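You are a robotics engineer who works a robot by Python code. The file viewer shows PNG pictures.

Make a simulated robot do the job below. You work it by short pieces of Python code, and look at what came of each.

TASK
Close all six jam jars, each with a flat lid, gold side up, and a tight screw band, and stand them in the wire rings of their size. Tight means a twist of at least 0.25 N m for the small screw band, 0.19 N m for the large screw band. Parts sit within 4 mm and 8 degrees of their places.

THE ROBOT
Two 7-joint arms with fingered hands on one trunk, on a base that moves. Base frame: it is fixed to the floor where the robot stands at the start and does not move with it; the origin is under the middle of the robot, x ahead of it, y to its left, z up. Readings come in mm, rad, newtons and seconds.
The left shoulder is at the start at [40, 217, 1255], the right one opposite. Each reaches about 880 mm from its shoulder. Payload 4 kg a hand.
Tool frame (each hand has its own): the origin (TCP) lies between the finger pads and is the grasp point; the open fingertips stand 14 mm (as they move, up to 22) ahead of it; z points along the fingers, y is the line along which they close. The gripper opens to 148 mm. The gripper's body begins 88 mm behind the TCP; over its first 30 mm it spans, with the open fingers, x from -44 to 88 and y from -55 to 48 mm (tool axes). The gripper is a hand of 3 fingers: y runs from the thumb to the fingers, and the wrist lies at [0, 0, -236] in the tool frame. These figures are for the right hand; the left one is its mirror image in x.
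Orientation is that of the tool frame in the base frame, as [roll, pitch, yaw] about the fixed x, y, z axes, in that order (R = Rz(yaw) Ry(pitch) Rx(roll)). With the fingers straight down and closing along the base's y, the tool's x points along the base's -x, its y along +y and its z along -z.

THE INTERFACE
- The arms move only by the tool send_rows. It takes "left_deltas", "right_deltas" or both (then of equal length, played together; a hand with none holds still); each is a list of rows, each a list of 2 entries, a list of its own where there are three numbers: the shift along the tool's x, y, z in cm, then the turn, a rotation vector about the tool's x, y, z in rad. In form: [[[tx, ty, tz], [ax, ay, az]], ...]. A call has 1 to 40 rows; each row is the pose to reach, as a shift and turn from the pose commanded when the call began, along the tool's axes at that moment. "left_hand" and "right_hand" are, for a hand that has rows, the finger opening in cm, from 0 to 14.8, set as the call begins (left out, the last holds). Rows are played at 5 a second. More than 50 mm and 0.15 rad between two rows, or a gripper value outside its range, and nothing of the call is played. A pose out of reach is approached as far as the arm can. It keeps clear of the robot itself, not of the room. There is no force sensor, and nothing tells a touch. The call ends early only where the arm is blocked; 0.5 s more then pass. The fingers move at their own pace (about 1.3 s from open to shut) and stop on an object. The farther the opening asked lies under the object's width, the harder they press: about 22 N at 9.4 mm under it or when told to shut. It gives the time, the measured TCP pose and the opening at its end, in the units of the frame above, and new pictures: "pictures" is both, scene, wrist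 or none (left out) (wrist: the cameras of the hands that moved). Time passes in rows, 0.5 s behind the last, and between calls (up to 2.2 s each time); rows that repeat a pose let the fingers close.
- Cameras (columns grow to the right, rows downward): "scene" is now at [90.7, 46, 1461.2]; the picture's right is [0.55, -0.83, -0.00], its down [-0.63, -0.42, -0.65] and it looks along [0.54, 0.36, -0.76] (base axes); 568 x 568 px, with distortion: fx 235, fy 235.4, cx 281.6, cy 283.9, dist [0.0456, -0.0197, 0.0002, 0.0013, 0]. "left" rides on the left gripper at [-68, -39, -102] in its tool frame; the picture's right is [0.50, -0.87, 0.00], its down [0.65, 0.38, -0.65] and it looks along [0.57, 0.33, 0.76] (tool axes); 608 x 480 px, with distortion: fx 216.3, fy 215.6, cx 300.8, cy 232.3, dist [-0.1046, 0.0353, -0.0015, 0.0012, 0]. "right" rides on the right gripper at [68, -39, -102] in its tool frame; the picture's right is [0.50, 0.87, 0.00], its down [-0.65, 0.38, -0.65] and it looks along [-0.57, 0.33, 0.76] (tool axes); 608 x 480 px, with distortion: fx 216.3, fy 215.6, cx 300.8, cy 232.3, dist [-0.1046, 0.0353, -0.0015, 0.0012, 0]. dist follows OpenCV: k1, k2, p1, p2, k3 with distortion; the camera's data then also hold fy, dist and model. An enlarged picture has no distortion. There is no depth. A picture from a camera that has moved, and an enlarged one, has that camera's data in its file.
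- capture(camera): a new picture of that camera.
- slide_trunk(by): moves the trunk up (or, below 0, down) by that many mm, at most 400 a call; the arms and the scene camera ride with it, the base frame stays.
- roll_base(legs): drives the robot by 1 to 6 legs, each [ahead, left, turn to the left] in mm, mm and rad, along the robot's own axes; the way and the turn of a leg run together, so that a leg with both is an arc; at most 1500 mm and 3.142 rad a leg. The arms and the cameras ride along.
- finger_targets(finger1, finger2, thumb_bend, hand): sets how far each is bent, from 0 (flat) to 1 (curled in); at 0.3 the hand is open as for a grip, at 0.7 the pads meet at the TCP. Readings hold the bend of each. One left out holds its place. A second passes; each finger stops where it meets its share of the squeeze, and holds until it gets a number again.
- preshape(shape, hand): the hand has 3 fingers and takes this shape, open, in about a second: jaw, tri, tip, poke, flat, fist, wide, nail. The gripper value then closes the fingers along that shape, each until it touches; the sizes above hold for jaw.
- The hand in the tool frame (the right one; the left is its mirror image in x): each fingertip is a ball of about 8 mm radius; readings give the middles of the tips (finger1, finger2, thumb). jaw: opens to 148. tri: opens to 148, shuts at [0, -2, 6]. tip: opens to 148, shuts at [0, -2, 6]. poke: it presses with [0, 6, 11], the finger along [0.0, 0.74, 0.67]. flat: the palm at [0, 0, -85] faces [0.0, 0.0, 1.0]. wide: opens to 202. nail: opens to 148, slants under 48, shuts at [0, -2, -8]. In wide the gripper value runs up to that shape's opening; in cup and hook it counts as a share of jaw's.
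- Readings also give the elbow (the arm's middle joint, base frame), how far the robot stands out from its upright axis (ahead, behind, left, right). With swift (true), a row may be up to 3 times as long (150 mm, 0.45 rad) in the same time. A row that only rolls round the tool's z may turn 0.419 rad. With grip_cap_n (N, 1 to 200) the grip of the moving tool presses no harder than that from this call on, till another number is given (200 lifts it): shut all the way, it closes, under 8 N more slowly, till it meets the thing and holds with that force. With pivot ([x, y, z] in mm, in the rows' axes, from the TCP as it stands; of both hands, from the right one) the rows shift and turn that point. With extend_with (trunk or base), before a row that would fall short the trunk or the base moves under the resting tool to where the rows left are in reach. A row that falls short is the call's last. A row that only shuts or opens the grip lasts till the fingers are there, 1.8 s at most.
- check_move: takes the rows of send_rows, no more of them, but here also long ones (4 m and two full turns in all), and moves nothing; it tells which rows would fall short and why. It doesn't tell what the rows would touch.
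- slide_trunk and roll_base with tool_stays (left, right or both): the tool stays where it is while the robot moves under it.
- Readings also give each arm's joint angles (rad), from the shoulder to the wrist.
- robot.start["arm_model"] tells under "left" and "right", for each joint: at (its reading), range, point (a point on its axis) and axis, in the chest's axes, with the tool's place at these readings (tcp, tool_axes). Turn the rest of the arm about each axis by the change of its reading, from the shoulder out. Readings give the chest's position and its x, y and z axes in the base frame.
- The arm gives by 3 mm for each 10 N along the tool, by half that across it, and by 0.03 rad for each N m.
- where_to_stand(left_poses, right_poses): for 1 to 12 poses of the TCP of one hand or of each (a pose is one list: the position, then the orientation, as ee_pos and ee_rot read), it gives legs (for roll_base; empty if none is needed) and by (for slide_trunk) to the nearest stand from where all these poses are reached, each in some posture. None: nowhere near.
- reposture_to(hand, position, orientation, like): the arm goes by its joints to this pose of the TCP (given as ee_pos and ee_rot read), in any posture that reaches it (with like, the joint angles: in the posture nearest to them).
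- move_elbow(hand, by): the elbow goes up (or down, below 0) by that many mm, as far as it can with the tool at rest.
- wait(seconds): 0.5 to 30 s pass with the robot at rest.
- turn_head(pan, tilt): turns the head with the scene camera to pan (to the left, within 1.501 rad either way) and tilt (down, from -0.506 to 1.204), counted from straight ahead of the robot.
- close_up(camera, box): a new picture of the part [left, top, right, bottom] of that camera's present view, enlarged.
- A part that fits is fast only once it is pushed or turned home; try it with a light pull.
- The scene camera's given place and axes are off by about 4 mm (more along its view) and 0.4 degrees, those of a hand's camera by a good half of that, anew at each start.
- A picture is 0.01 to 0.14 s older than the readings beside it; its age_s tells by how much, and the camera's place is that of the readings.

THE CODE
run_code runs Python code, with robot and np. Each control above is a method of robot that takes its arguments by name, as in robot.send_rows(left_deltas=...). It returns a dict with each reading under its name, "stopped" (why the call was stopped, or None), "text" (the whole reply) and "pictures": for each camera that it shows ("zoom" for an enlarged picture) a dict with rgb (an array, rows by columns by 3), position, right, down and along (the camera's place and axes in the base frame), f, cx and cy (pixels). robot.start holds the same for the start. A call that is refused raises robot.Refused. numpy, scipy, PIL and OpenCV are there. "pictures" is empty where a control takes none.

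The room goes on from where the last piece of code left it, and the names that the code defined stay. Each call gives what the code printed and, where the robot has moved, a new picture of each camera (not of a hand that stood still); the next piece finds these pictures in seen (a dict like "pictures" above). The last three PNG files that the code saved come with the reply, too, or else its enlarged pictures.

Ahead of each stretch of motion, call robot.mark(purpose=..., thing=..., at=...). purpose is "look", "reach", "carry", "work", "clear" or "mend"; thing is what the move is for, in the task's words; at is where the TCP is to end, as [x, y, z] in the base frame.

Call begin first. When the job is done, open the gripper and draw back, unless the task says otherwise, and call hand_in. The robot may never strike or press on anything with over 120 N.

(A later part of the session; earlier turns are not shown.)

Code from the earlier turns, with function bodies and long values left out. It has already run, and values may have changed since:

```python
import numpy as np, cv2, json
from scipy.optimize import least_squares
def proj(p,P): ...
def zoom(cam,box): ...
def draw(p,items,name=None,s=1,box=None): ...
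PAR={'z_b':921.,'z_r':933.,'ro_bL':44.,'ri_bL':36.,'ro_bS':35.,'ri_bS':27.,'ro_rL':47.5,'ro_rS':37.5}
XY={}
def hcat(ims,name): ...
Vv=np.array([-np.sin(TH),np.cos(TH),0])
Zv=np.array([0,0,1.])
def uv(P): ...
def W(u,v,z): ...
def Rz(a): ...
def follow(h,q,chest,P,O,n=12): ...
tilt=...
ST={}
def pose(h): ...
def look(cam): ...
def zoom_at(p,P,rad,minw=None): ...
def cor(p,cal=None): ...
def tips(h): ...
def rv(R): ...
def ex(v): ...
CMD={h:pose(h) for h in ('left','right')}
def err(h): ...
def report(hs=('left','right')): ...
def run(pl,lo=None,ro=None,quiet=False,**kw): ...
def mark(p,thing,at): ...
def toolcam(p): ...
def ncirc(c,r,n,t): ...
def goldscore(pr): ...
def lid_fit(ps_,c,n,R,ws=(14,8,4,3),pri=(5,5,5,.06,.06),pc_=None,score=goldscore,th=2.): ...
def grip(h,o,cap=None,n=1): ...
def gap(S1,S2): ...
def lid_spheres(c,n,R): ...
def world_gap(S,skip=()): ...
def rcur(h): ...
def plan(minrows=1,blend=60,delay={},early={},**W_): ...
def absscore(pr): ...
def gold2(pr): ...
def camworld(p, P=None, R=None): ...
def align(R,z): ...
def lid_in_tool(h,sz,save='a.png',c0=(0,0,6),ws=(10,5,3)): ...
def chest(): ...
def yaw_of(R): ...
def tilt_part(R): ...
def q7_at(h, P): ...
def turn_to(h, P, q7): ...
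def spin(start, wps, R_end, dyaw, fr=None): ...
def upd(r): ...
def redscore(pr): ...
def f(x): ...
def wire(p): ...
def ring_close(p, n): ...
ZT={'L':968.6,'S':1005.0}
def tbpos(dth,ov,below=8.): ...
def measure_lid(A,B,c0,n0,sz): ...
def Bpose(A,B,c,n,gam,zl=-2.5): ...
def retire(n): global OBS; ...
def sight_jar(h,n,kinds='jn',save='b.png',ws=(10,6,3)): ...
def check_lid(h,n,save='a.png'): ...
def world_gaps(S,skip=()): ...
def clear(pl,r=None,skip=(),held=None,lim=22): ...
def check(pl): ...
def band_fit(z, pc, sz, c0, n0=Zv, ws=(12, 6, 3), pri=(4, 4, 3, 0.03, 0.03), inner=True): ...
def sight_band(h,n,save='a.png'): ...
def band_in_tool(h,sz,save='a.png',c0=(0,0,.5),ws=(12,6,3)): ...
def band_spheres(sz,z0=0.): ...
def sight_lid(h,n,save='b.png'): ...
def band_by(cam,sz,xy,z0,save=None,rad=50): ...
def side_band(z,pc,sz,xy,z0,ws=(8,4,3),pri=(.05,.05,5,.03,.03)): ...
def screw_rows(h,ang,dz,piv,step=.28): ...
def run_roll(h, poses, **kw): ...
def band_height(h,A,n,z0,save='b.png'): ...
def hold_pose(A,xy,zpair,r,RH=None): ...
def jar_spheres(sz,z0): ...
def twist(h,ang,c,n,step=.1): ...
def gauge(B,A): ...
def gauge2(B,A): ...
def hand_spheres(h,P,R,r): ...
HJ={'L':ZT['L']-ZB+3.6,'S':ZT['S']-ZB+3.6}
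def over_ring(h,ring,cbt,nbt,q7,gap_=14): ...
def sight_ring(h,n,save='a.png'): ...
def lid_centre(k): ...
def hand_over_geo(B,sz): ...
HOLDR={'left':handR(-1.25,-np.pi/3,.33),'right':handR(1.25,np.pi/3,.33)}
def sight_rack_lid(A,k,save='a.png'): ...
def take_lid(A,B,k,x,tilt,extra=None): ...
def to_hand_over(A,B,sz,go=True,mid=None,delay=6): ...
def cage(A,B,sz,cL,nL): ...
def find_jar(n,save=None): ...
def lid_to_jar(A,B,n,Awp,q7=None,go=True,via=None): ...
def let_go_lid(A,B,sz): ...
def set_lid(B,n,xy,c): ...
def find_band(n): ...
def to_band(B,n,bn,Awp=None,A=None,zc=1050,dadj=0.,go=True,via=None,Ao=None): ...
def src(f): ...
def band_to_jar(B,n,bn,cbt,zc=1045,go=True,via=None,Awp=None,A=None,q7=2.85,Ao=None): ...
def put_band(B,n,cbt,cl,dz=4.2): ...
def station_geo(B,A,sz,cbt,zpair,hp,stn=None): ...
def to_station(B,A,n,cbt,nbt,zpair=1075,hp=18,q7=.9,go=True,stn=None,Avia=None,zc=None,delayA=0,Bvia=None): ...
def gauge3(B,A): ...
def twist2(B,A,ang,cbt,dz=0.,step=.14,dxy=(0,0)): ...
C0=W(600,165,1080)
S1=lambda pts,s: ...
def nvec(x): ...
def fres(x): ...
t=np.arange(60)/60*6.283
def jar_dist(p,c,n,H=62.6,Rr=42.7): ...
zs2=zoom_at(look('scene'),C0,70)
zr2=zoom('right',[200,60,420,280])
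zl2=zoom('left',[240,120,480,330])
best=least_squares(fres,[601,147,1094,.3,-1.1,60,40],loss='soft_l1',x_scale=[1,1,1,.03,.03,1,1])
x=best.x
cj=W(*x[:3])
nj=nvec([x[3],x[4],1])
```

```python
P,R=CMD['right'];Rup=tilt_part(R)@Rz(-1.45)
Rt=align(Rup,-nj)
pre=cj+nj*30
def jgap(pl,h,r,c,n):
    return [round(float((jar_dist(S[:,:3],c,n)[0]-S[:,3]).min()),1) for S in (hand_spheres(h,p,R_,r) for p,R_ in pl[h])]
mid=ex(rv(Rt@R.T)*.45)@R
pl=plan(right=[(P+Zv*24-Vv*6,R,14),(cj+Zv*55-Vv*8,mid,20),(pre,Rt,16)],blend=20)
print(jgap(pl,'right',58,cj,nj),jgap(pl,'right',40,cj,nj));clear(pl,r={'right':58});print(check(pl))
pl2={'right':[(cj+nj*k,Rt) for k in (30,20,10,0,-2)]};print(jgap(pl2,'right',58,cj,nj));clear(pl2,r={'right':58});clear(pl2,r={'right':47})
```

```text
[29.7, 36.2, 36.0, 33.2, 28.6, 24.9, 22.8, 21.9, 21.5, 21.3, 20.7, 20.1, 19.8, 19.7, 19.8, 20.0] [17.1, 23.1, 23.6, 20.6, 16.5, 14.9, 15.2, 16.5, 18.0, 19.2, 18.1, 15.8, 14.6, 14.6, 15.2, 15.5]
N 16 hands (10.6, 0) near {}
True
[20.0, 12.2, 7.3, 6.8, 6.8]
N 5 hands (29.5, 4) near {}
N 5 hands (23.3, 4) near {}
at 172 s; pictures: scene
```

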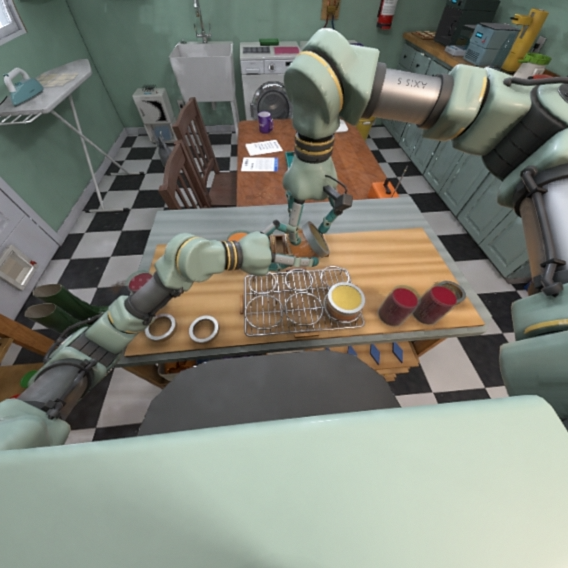

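```python
mark('mend','large jam jar',pre);run(pl,ro=101)
z=zoom('right',[200,70,400,230]);c_,n_,e=band_fit(z,camworld(z),'L',cj,nj,ws=(20,12,6,3),pri=(6,6,6,.1,.1))
print(np.r_[uv(c_),c_[2]].round(1),np.r_[uv(n_),n_[2]].round(3),len(e));draw(z,[e,proj(camworld(z),ncirc(c_-n_*15.3,43.3,n_,t))],'a.png',s=2)
zs2=zoom_at(look('scene'),C0,80);draw(zs2,[ncirc(c_-n_*d,r,n_,t) for d,r in((0,43.3),(15.3,43.3))],'b.png');print(ST['left_fingertips'])
```

```text
right t 176.3 uvz [ 601.9  120.4 1102.8] err [-1.1  2.  -1.2] [ 0.001  0.001 -0.002] open 100.2 q [ 1.26  0.94 -1.11  1.74 -1.43  1.48  0.49] elb [ 396. -225. 1191.]
[ 601.4  140.2 1084.4] [ 0.06  -0.776  0.628] 144
[[-16.1, 9.3, 5.4], [39.3, 34.8, 8.4], [0.1, -49.6, 5.2]]
at 176 s; pictures: scene, right, a.png, b.png
```

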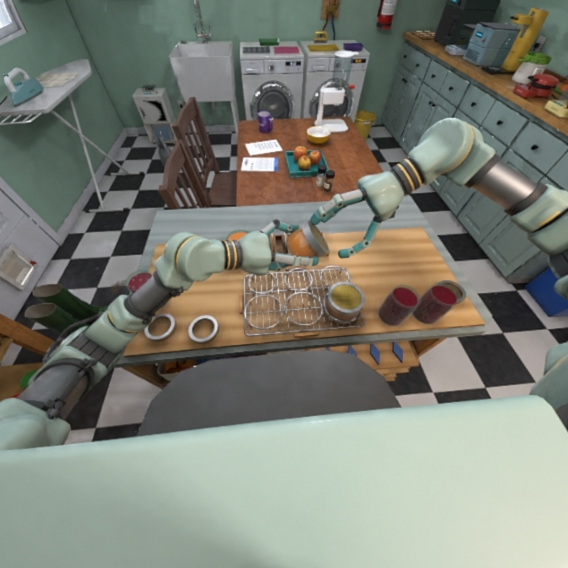

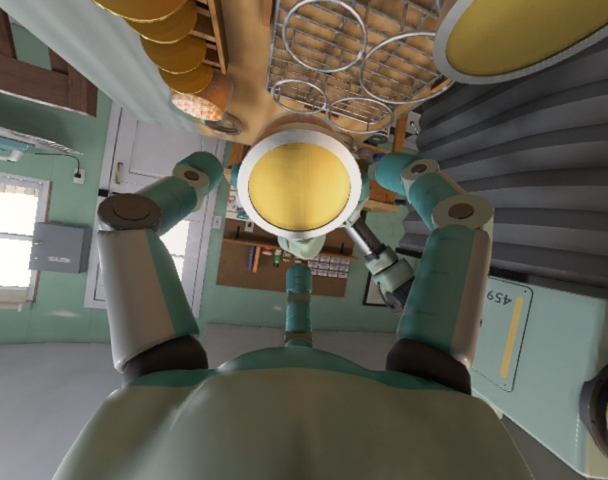

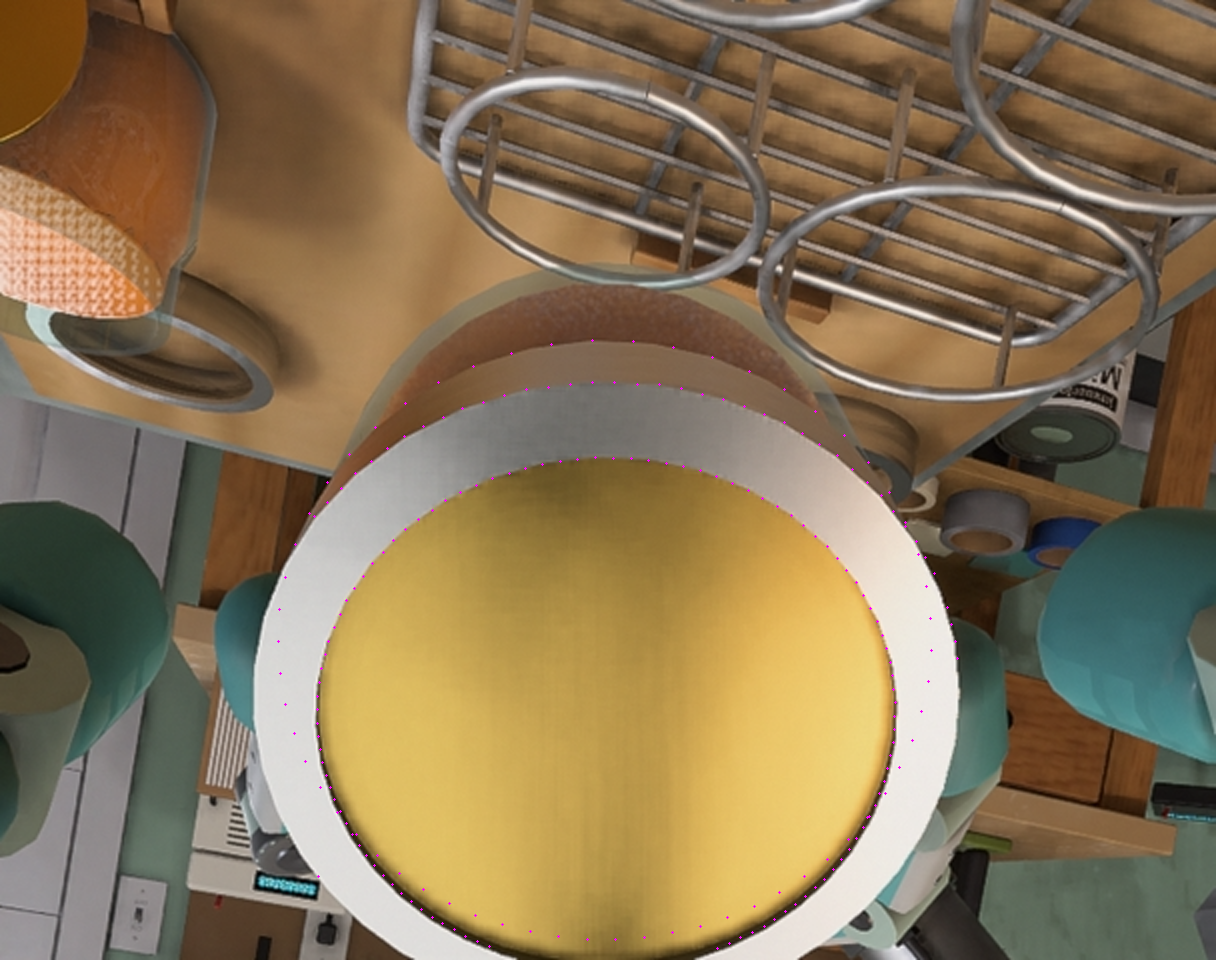

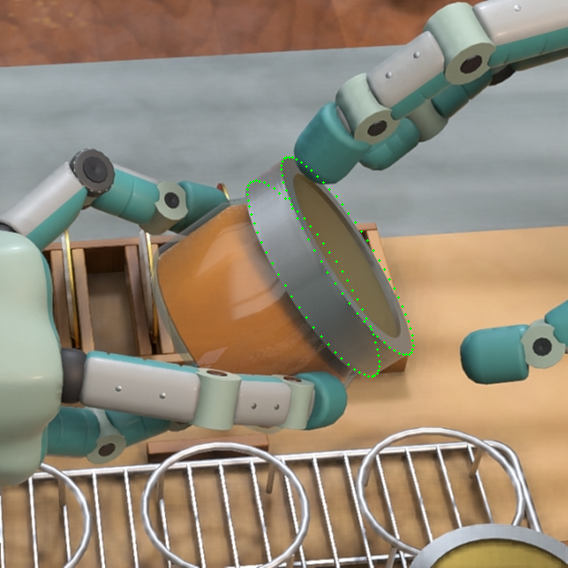

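```python
Rg=align(CMD['right'][1],-n_);Pg=c_-Rg@np.array([.5,-1.4,-2.3])
mark('mend','large screw band',Pg);run(plan(right=[(Pg,Rg,12)]))
cbt,nbt=band_in_tool('right','L',c0=(.5,-1.4,-2.3))
assert np.linalg.norm(cbt[:2])<4.5 and -5<cbt[2]<0
grip('right',0,12);report()
cbt,nbt=band_in_tool('right','L',c0=cbt);print(ST['left_fingertips'])
zs2=zoom_at(look('scene'),C0,80);draw(zs2,[],'b.png')
```

```text
right t 177.5 uvz [ 598.9  143.8 1084.5] err [-1.1  1.3  0.9] [0.008 0.002 0.003] open 100.2 q [ 1.22  0.91 -1.12  1.8  -1.47  1.38  0.57] elb [ 402. -220. 1180.]
band in tool [ 0.1 -1.  -2.5] [-0.003 -0.005 -1.   ] 162
right t 179.1 open 79.5 [[40.9, 23.0, 6.0], [-39.7, 23.4, 6.3], [0.9, -48.5, 6.0]] [0.49, 0.49, 0.48]
left t 179.1 uvz [ 596.   186.5 1048.4] err [ 0.3 -1.5 -0.9] [ 0.004  0.002 -0.001] open 45.8 q [ 0.7   0.43 -0.84  2.06 -2.36  1.01  0.66] elb [ 398.  618. 1002.]
right t 179.1 uvz [ 598.8  143.8 1084.8] err [-1.2  1.4  1.2] [0.008 0.002 0.003] open 79.5 q [ 1.22  0.91 -1.12  1.8  -1.47  1.38  0.57] elb [ 402. -220. 1180.]
band in tool [ 0.  -1.5 -2.3] [-0.001 -0.008 -1.   ] 148
[[-16.1, 9.3, 5.4], [39.6, 34.7, 8.2], [0.1, -49.6, 5.2]]
at 179 s; pictures: scene, right, a.png, b.png
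```

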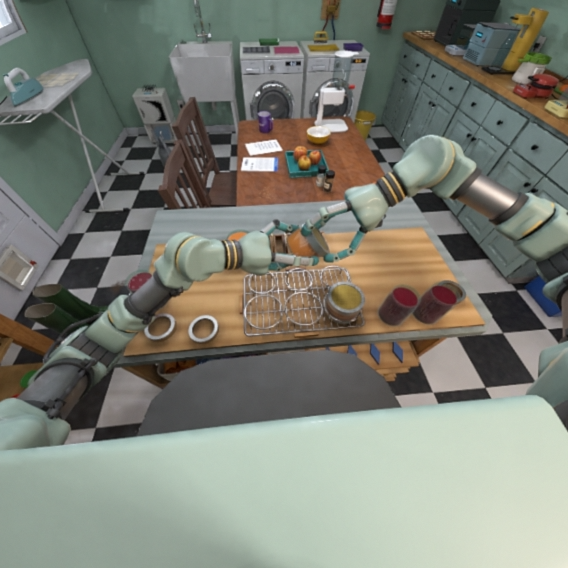

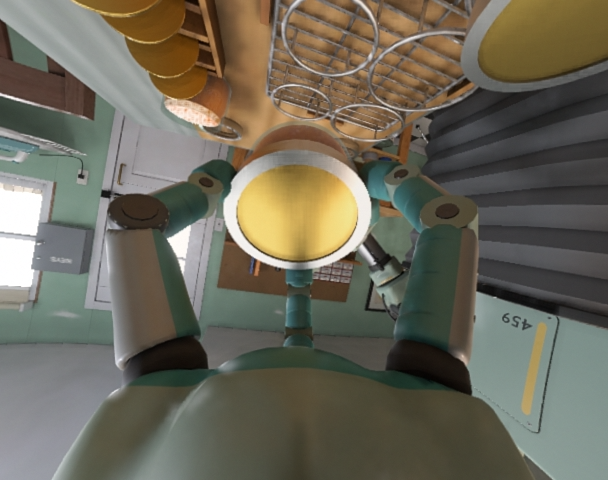

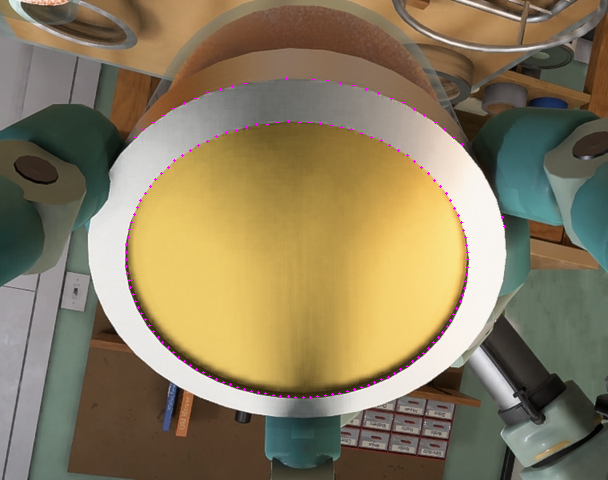

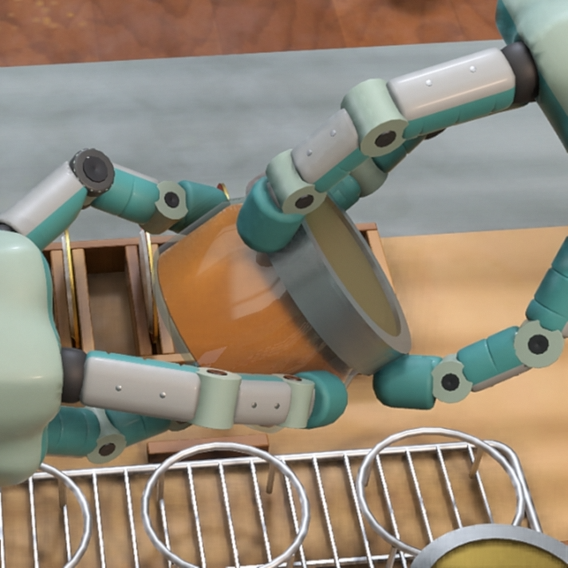

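```python
PA,RA=CMD['left'];eA=W(1.2,-.6,-.2)
pm=PA+eA+RA@((np.array([44.8,30.5,8.0])+[-.3,-53.9,6.7])/2);print('pair mid',uv(pm).round(1),pm[2].round(1))
eB=W(-1.4,1.8,1.4)
topc=np.r_[pm[:2],pm[2]+HJ['L']-20]+Vv*.5-eB
P,R=CMD['right'];Rf=align(tilt_part(Rup)@align(np.eye(3),-nbt).T,(tilt_part(Rup)@align(np.eye(3),-nbt).T)[:,2]);Pf=topc-Rf@cbt
# arc about the pinch
piv0=P+R@cbt+R[:,2]*42;piv1=topc-Zv*42;w=rv(Rf@R.T);wps=[]
for k in (.25,.5,.75,1):
    Rk=ex(w*k)@R;wps.append((piv0+(piv1-piv0)*k-Rk[:,2]*42-Rk@cbt,Rk,14))
pl=plan(right=wps,blend=8);print(uv(Pf),Pf[2],uv(wps[-1][0]),wps[-1][0][2])
g,ww=clear(pl,r={'left':70},held={'right':jar_spheres('L',cbt[2])});ok=check(pl);print(ok)
assert ok and g>5
mark('mend','large jam jar',wps[-1][0])
grip('left',124,200);cbt,nbt=band_in_tool('right','L',c0=cbt)
```

```text
pair mid [600.7 172.7] 1070.5
[600.64801862 171.74050956] 1109.2964267012371 [600.31305291 171.77578275] 1109.2950761291484
N 9 hands (4.9, 1) near {}
True
Traceback (most recent call last):
  File "code117", line 12, in <module>
    assert ok and g>5
           ^^^^^^^^^^
AssertionError
at 179 s; pictures: scene
```

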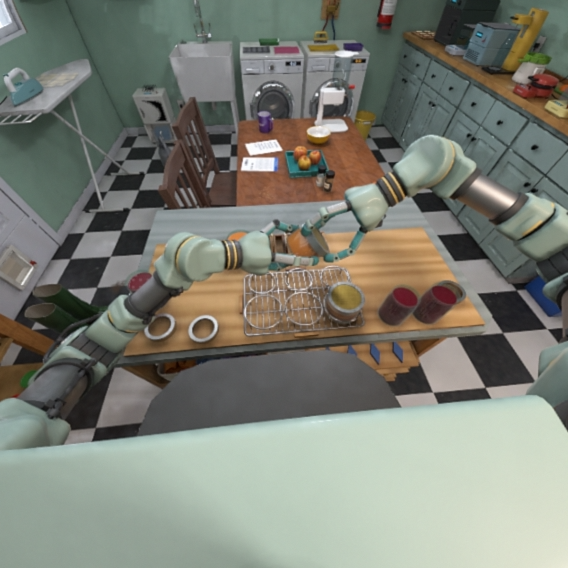

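```python
def pitched(R,dp):
    a=np.cross(R[:,2],Zv);a/=np.linalg.norm(a);return ex(a*dp)@R
RH2={h:pitched(HOLDR[h],.11) for h in HOLDR};print(RH2['left'][2,2])
CLOSED={('left','L'):np.array([22.25,-11.7,7.35])}
def hold2(A,sz,xy,z):
    R=RH2[A];return np.r_[xy,z]-R@CLOSED[A,sz],R
PA2,RA2=hold2('left','L',W(600,173,0)[:2],1100)
pm=PA2+eA+RA2@CLOSED['left','L'];topc=np.r_[pm[:2],pm[2]+HJ['L']-16]+Vv*.3-eB
Pf=topc-Rf@cbt;print(uv(Pf),Pf[2],uv(PA2),PA2[2])
for a in np.arange(0,2.1,.2):
    R_=Rf@Rz(a);print(round(a,1),round(gap(hand_spheres('right',topc-R_@cbt,R_,47),hand_spheres('left',PA2,RA2,[70,54,54])),1),end='; ')
P,R=CMD['right'];piv0=P+R@cbt+R[:,2]*42;piv1=topc-Zv*42;w=rv(Rf@R.T);wps=[]
for k in (.25,.5,.75):
    Rk=ex(w*k)@R;wps.append((piv0+(piv1-piv0)*k-Rk[:,2]*42-Rk@cbt,Rk,16))
wps.append((Pf,Rf,16))
pl=plan(right=wps,left=[(PA2,RA2,16)],blend=8)
g,ww=clear(pl,r={'left':70},held={'right':jar_spheres('L',cbt[2])});ok=check(pl);print(ok)
for i in range(len(pl['left'])):print(round(gap(np.c_[pl['right'][i][0]+jar_spheres('L',cbt[2])[:,:3]@pl['right'][i][1].T,jar_spheres('L',cbt[2])[:,3]],hand_spheres('left',*pl['left'][i],70)),1),end=' ')
q,e,el=follow('left',np.array(ST['left_joint angles']),chest(),PA2,RA2);print(q.round(2),uv(el),el[2])
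```

```text
-0.21822962308086935
[601.13627944 171.21863592] 1142.641923996367 [596.95160084 185.32195099] 1077.090356038016
0.0 25.9; 0.2 21.6; 0.4 17.4; 0.6 13.6; 0.8 10.5; 1.0 9.2; 1.2 9.6; 1.4 12.2; 1.6 16.0; 1.8 20.3; 2.0 24.5; N 9 hands (4.8, 1) near {}
True
5.1 4.8 5.5 7.1 7.9 8.4 8.6 9.1 9.4 [ 0.67  0.42 -0.78  2.07 -2.29  0.92  0.63] [392.52433772 612.44693862] 997.7155500537458
at 179 s; pictures: scene
```

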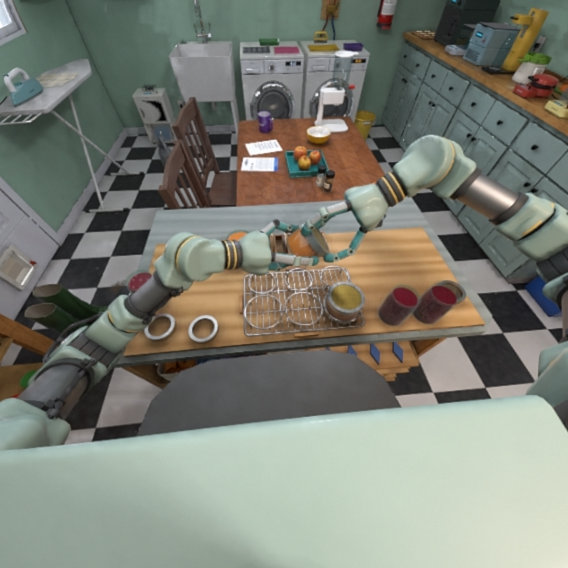

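```python
mark('mend','large jam jar',Pf)
grip('left',126,200);c2,n2=band_in_tool('right','L',c0=cbt)
assert -n2[2]>.997 and c2[2]<0
run(pl);cbt,nbt=band_in_tool('right','L',c0=c2)
base={h:err(h)[1].copy() for h in CMD};basep={h:err(h)[0].copy() for h in CMD}
PR,RR=pose('right');PL,RL=pose('left');cj=PR+RR@cbt;nj=RR@nbt
print('pair mid from jar',jar_dist(PL+RL@CLOSED['left','L'],cj,nj),uv(PL+RL@CLOSED['left','L']-(cj-nj*46)).round(1),ST['left_fingertips'])
z=zoom_at(look('scene'),cj-Zv*30,85);hcat([z['rgb'],look('left')['rgb']],'b.png')
```

```text
left t 181.6 open 126.8 [[-61.7, 35.0, 6.1], [62.3, 34.8, 5.3], [0.2, -71.0, 6.6]] [0.36, 0.36, 0.35]
band in tool [ 0.3 -1.9 -2.3] [-0.014 -0.004 -1.   ] 151
right t 184.5 uvz [ 600.5  172.6 1142. ] err [-0.7  1.4 -0.6] [0.009 0.004 0.005] open 79.5 q [ 1.87  0.48 -1.58  1.76 -1.96  2.    0.83] elb [ 491.  -86. 1354.]
left t 184.5 uvz [ 596.5  186.  1077.1] err [-0.5  0.7  0. ] [ 0.001  0.001 -0.002] open 126.8 q [ 0.67  0.41 -0.78  2.08 -2.31  0.94  0.64] elb [392. 614. 995.]
band in tool [-0.2 -1.8 -2. ] [-0.008 -0.008 -1.   ] 166
pair mid from jar (array(-18.51530033), 44.084699673554496, 2.714880387241444) [-2.4  1.1] [[-61.7, 35.0, 6.1], [62.3, 34.8, 5.3], [0.2, -71.0, 6.6]]
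at 184 s; pictures: scene, right, left, a.png, b.png
```

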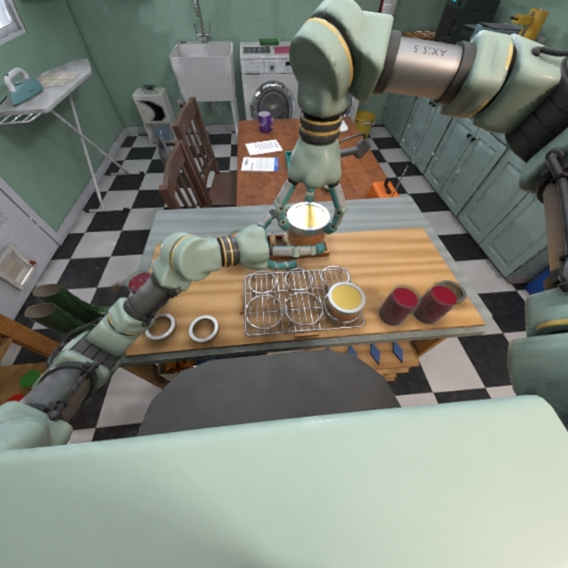

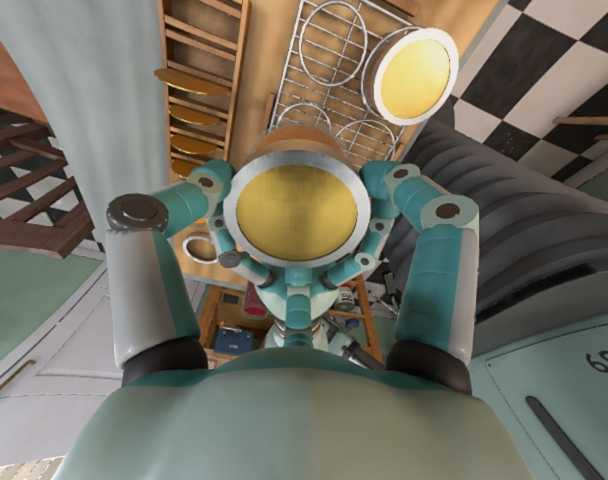

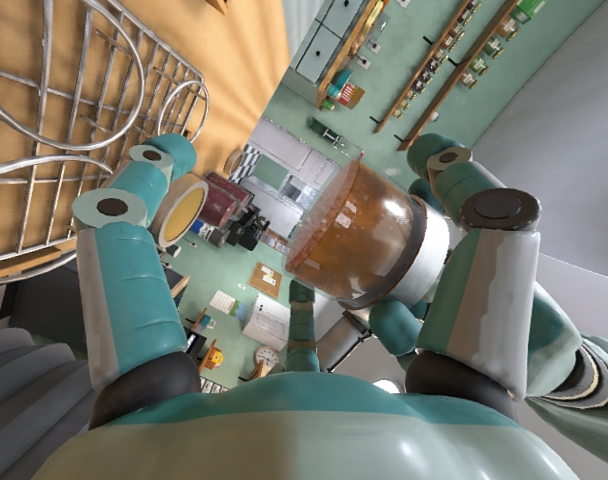

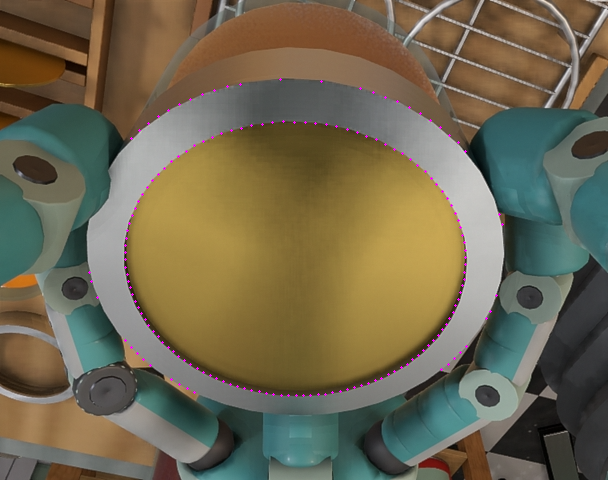

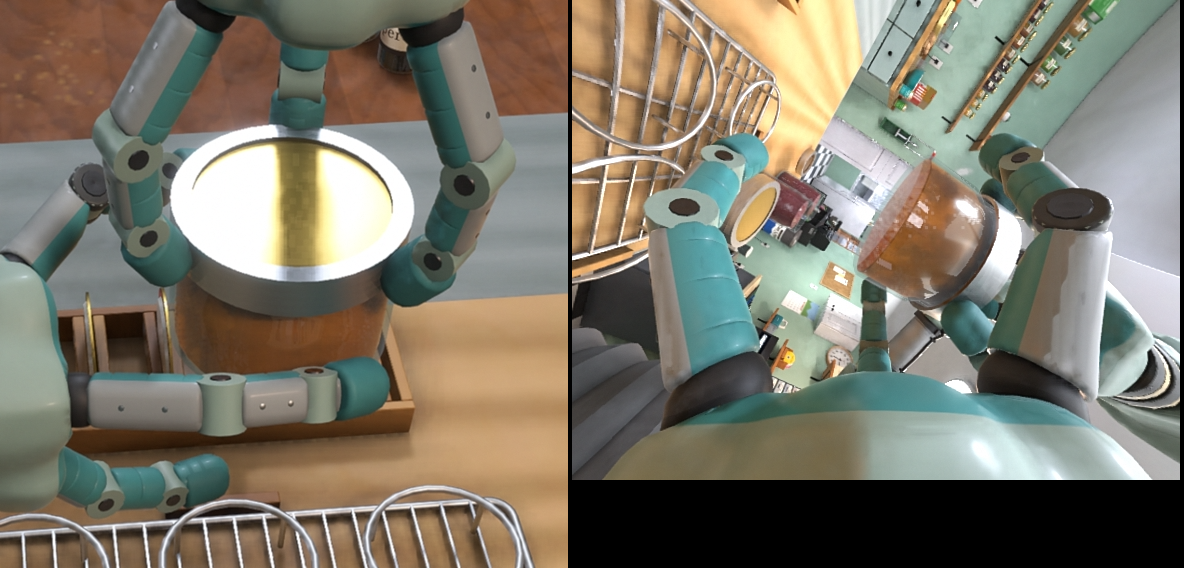

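```python
mark('work','large jam jar',CMD['left'][0])
upd(robot.finger_targets(finger2=.51,thumb_bend=.445,hand='left'));report();print(ST['left_bend']);gauge3('right','left')
print({h:np.r_[uv(err(h)[0]-basep[h]),(err(h)[0]-basep[h])[2]].round(1) for h in CMD})
z=zoom_at(look('scene'),cj-Zv*30,85);hcat([z['rgb'],look('left')['rgb']],'b.png')
cbt,nbt=band_in_tool('right','L',c0=cbt)
```

```text
left t 185.8 uvz [ 596.9  185.4 1077.6] err [-0.   0.1  0.5] [ 0.     0.003 -0.002] open 94.3 q [ 0.67  0.41 -0.78  2.08 -2.31  0.94  0.64] elb [394. 612. 999.]
right t 185.8 uvz [ 600.8  172.6 1141.5] err [-0.4  1.4 -1.1] [0.012 0.001 0.005] open 79.5 q [ 1.87  0.48 -1.58  1.76 -1.96  2.    0.83] elb [ 489.  -90. 1352.]
[0.36, 0.46, 0.43]
torque: B -0.00  A -0.00 N m A tips [[-61.7, 35.0, 6.1], [44.0, 29.0, 6.9], [0.2, -55.2, 5.2]] B [[40.9, 23.0, 6.0], [-40.6, 22.9, 6.1], [0.9, -48.5, 6.0]]
{'left': array([ 0.4, -0.6,  0.5]), 'right': array([ 0.3,  0. , -0.5])}
band in tool [-0.2 -1.7 -1.6] [ 0.004 -0.    -1.   ] 154
at 186 s; pictures: scene, left, b.png, a.png
```

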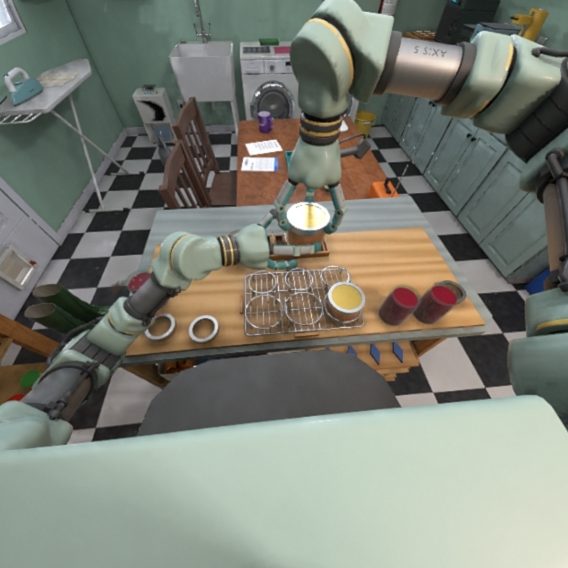

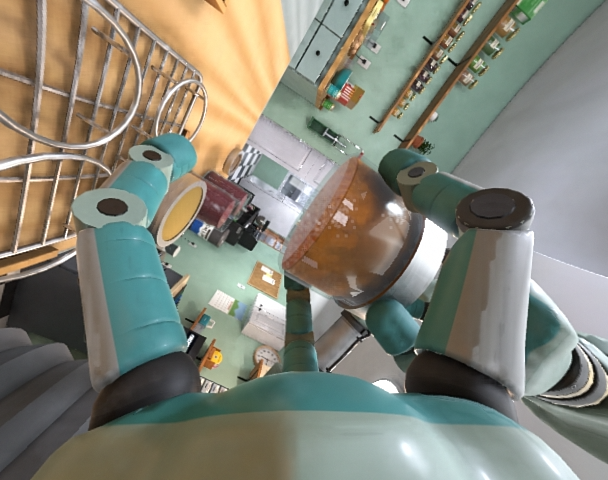

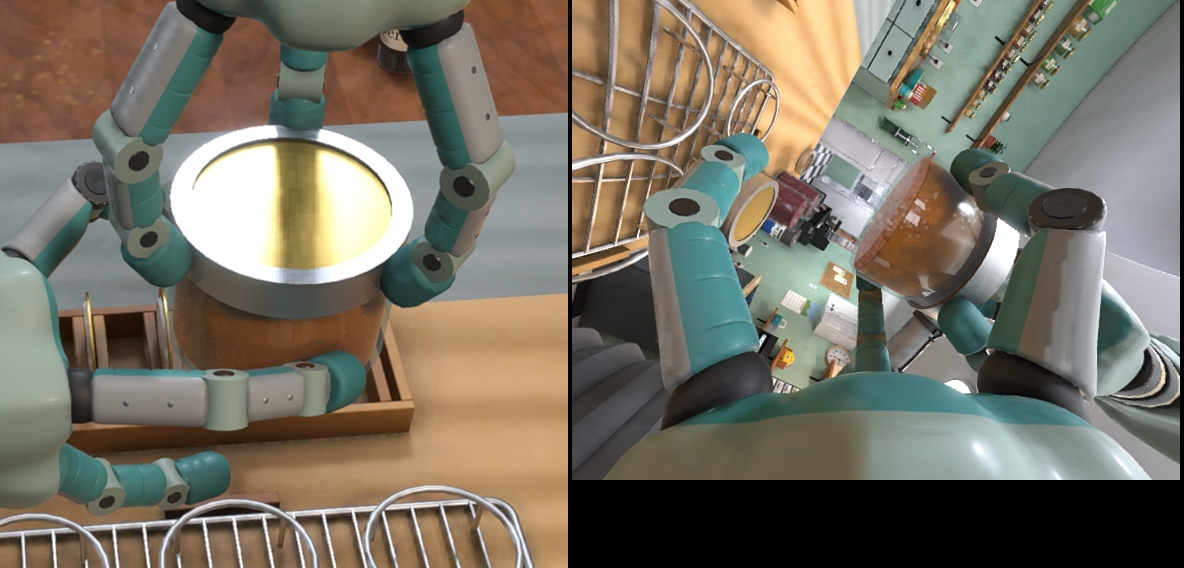

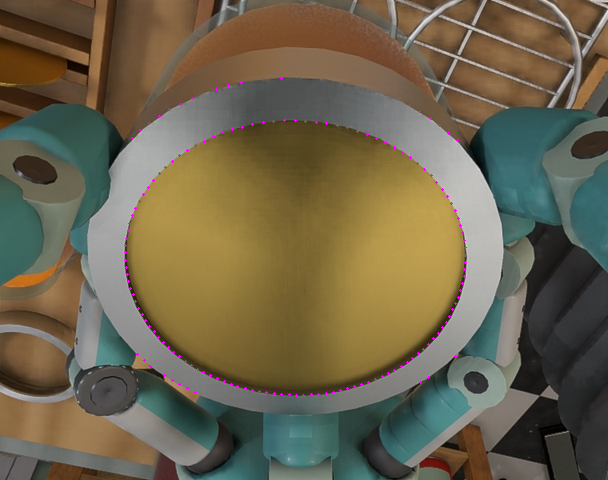

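```python
def twist3(B,A,sz,ang,cbt,dz=0.,step=.1,dxy=(0,0)):
    P,R=CMD[B];C=P+R@cbt;ax=R[:,2];N=max(2,int(np.ceil(abs(ang)/step)))
    pl={B:[(C+ex(ax*ang*k)@(P-C)+np.r_[dxy,dz]*k,ex(ax*ang*k)@R) for k in np.arange(1,N+1)/N]}
    run(pl,quiet=True);tq=gauge3(B,A)
    print('t',ST['time'],'q7',ST[B+'_joint angles'][6],{h:np.r_[uv(err(h)[0]-basep[h]),(err(h)[0]-basep[h])[2]].round(1) for h in CMD})
    c,n=band_in_tool(B,sz,c0=cbt);return c,n,tq
mark('work','large screw band',CMD['right'][0])
cbt,nbt,tq=twist3('right','left','L',.25,cbt,dz=-1.2)
z=zoom_at(look('scene'),cj-Zv*30,85);hcat([z['rgb'],look('left')['rgb']],'b.png')
```

```text
torque: B 0.37  A 0.59 N m A tips [[-61.7, 35.0, 6.1], [42.2, 30.1, 6.9], [0.8, -54.3, 6.1]] B [[43.8, 20.0, 6.4], [-38.4, 26.2, 6.3], [0.3, -48.1, 5.5]]
t 187.0 q7 1.063 {'left': array([-0.2, -0.9,  0.2]), 'right': array([-0.4, -0.6,  0.1])}
band in tool [ 0.7 -0.8 -1.3] [ 0.002 -0.004 -1.   ] 172
at 187 s; pictures: scene, right, a.png, b.png
```

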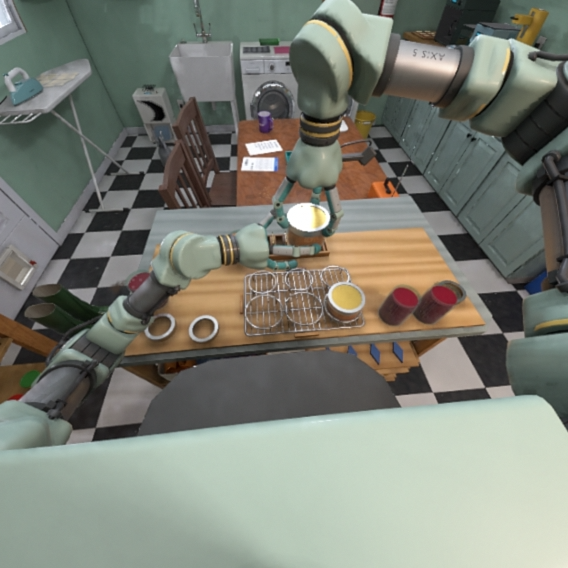

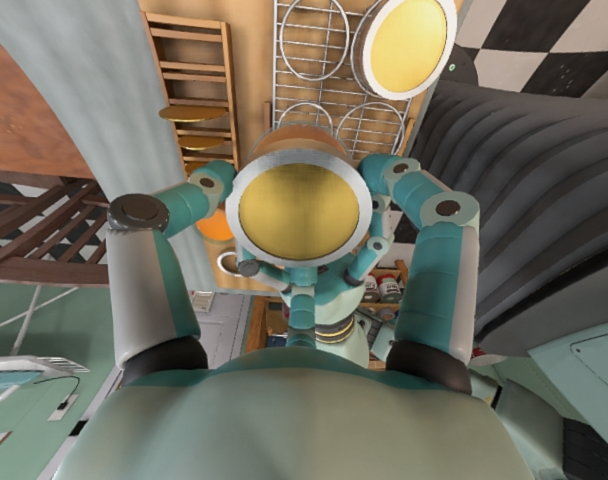

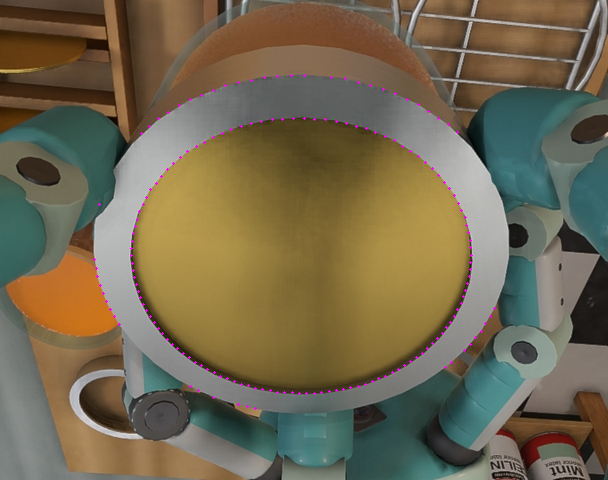

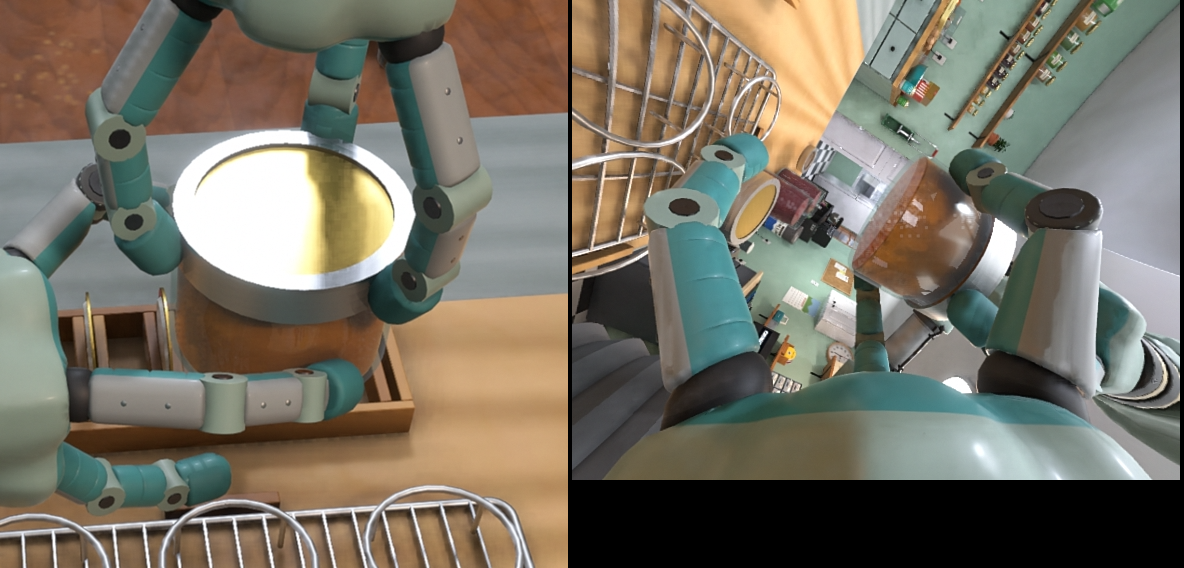

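```python
xyj,ne=find_jar('jL1','a.png')
def ring_options(B,ring,cbt,nbt,q7s):
    sz=ring[1];out=[]
    for q7 in q7s:
        Pr,Re,dy=over_ring(B,ring,cbt,nbt,q7);Rf=Rz(dy)@Re;Pl=Pr-Zv*38
        S=hand_spheres(B,Pl,Rf,PAR['ro_b'+sz]+13);g=world_gaps(S,('rack','board'));k=min(g,key=g.get);print(round(q7,2),'dy',round(dy,2),k,round(g[k],1))
ring_options('right','rL2',cbt,nbt,np.arange(0,2.1,.3))
# left over jL1
R0L=align(CMD['left'][1],-Zv);Pj=np.r_[XY['jL1'],ZT['L']-1.5]
for a in np.arange(-1.6,1.7,.4):
    R_=Rz(a)@R0L;g=world_gaps(hand_spheres('left',Pj,R_,55),('jL1',));k=min(g,key=g.get)
    q,e,el=follow('left',np.array(ST['left_joint angles']),chest(),Pj+Zv*35,R_);print(round(a,1),k,round(g[k],1),q.round(2),np.round(e,2))
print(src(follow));print(tilt if 'tilt' in globals() else None)
```

```text
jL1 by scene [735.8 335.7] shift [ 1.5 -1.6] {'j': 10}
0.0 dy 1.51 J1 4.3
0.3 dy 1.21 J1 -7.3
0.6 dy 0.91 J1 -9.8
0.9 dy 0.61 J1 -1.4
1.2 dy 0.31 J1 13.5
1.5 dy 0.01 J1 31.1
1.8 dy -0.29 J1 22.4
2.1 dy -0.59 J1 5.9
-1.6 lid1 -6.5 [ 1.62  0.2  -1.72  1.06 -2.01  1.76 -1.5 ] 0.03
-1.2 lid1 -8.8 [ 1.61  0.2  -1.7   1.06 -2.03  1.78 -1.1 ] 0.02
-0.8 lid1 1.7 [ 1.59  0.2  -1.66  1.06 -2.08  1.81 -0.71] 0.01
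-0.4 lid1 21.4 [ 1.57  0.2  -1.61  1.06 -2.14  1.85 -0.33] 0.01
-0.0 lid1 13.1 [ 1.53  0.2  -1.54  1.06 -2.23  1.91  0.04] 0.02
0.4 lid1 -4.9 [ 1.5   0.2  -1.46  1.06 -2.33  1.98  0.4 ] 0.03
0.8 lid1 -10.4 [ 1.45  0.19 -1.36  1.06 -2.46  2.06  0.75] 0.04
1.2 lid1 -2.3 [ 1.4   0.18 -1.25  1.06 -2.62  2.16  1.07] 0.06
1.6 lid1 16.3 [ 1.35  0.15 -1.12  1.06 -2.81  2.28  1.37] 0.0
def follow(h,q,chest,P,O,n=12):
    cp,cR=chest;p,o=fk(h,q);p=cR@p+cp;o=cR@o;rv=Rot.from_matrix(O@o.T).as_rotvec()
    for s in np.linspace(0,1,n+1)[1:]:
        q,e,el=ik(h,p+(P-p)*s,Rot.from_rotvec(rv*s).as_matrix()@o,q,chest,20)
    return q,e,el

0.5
at 187 s; pictures: a.png
```

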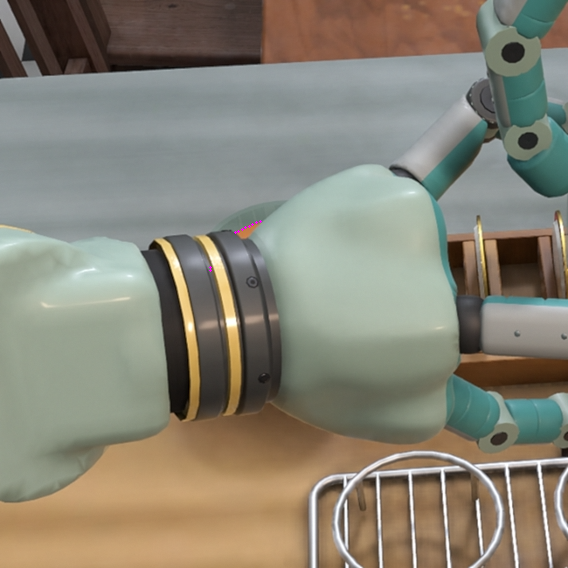

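```python
mark('clear','large jam jar',CMD['left'][0]-CMD['left'][1][:,2]*75)
grip('left',122);cbt,nbt=band_in_tool('right','L',c0=cbt)
Pr,Re,dy=over_ring('right','rL2',cbt,nbt,1.55)
PA,RA=CMD['left'];RjL=Rz(-.25)@R0L;hovL=np.r_[XY['jL1'],ZT['L']+34]
back=PA-RA[:,2]*72;mid=ex(rv(RjL@RA.T)*.75)@RA
pl=plan(right=spin(CMD['right'],[(Pr+Zv*55+W(12,0,0),30),(Pr,22)],Re,dy),left=[(back,RA,26),(hovL+W(-25,0,60),mid),(hovL,RjL,24)],delay={'right':6},blend=40)
g,ww=clear(pl,held={'right':jar_spheres('L',cbt[2])});ok=check(pl)
assert ok and g>4 and min([v[0] for v in ww.values()]+[99])>4
mark('carry','large jam jar',Pr);run(pl,lo=101)
cbt,nbt=band_in_tool('right','L',c0=cbt);cr=sight_ring('right','rL2');xyj=sight_jar('left','jL1')
P,R=CMD['right'];print('ring - jar bottom',uv(cr-(P+R@(cbt-nbt*45))).round(1))
```

```text
left t 189.3 open 123.2 [[-60.0, 33.5, 6.4], [59.1, 35.2, 5.1], [-0.3, -68.9, 5.8]] [0.37, 0.37, 0.37]
band in tool [-1.9 -1.3 -1.2] [-0.014 -0.015 -1.   ] 167
N 15 hands (9.6, 0) near {'r:J1': (13.1, 14), 'r:rack': (11.9, 14)}
right t 192.9 uvz [ 503.1  178.6 1014.6] err [-1.   0.6 -0.2] [ 0.002  0.001 -0.001] open 79.3 q [ 1.57  0.52 -1.58  2.22 -2.21  1.9   1.59] elb [ 497. -102. 1255.]
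left t 192.9 uvz [ 735.2  337.1 1003. ] err [ 0.9 -0.2  0.4] [ 0.002 -0.     0.002] open 99.6 q [ 1.56  0.2  -1.59  1.08 -2.17  1.87 -0.17] elb [ 528.  529. 1250.]
band in tool [-1.6 -1.2 -1.2] [-0.011 -0.007 -1.   ] 189
ring [507.5 177.6] shift [ 1.3 -1.4] 30
jar [734.  337.8] shift [-0.4  0.5] from hand [-0.4  0.5] 108 of 120
ring - jar bottom [ 1.1 -1.2]
at 193 s; pictures: scene, right, left, a.png, b.png
```

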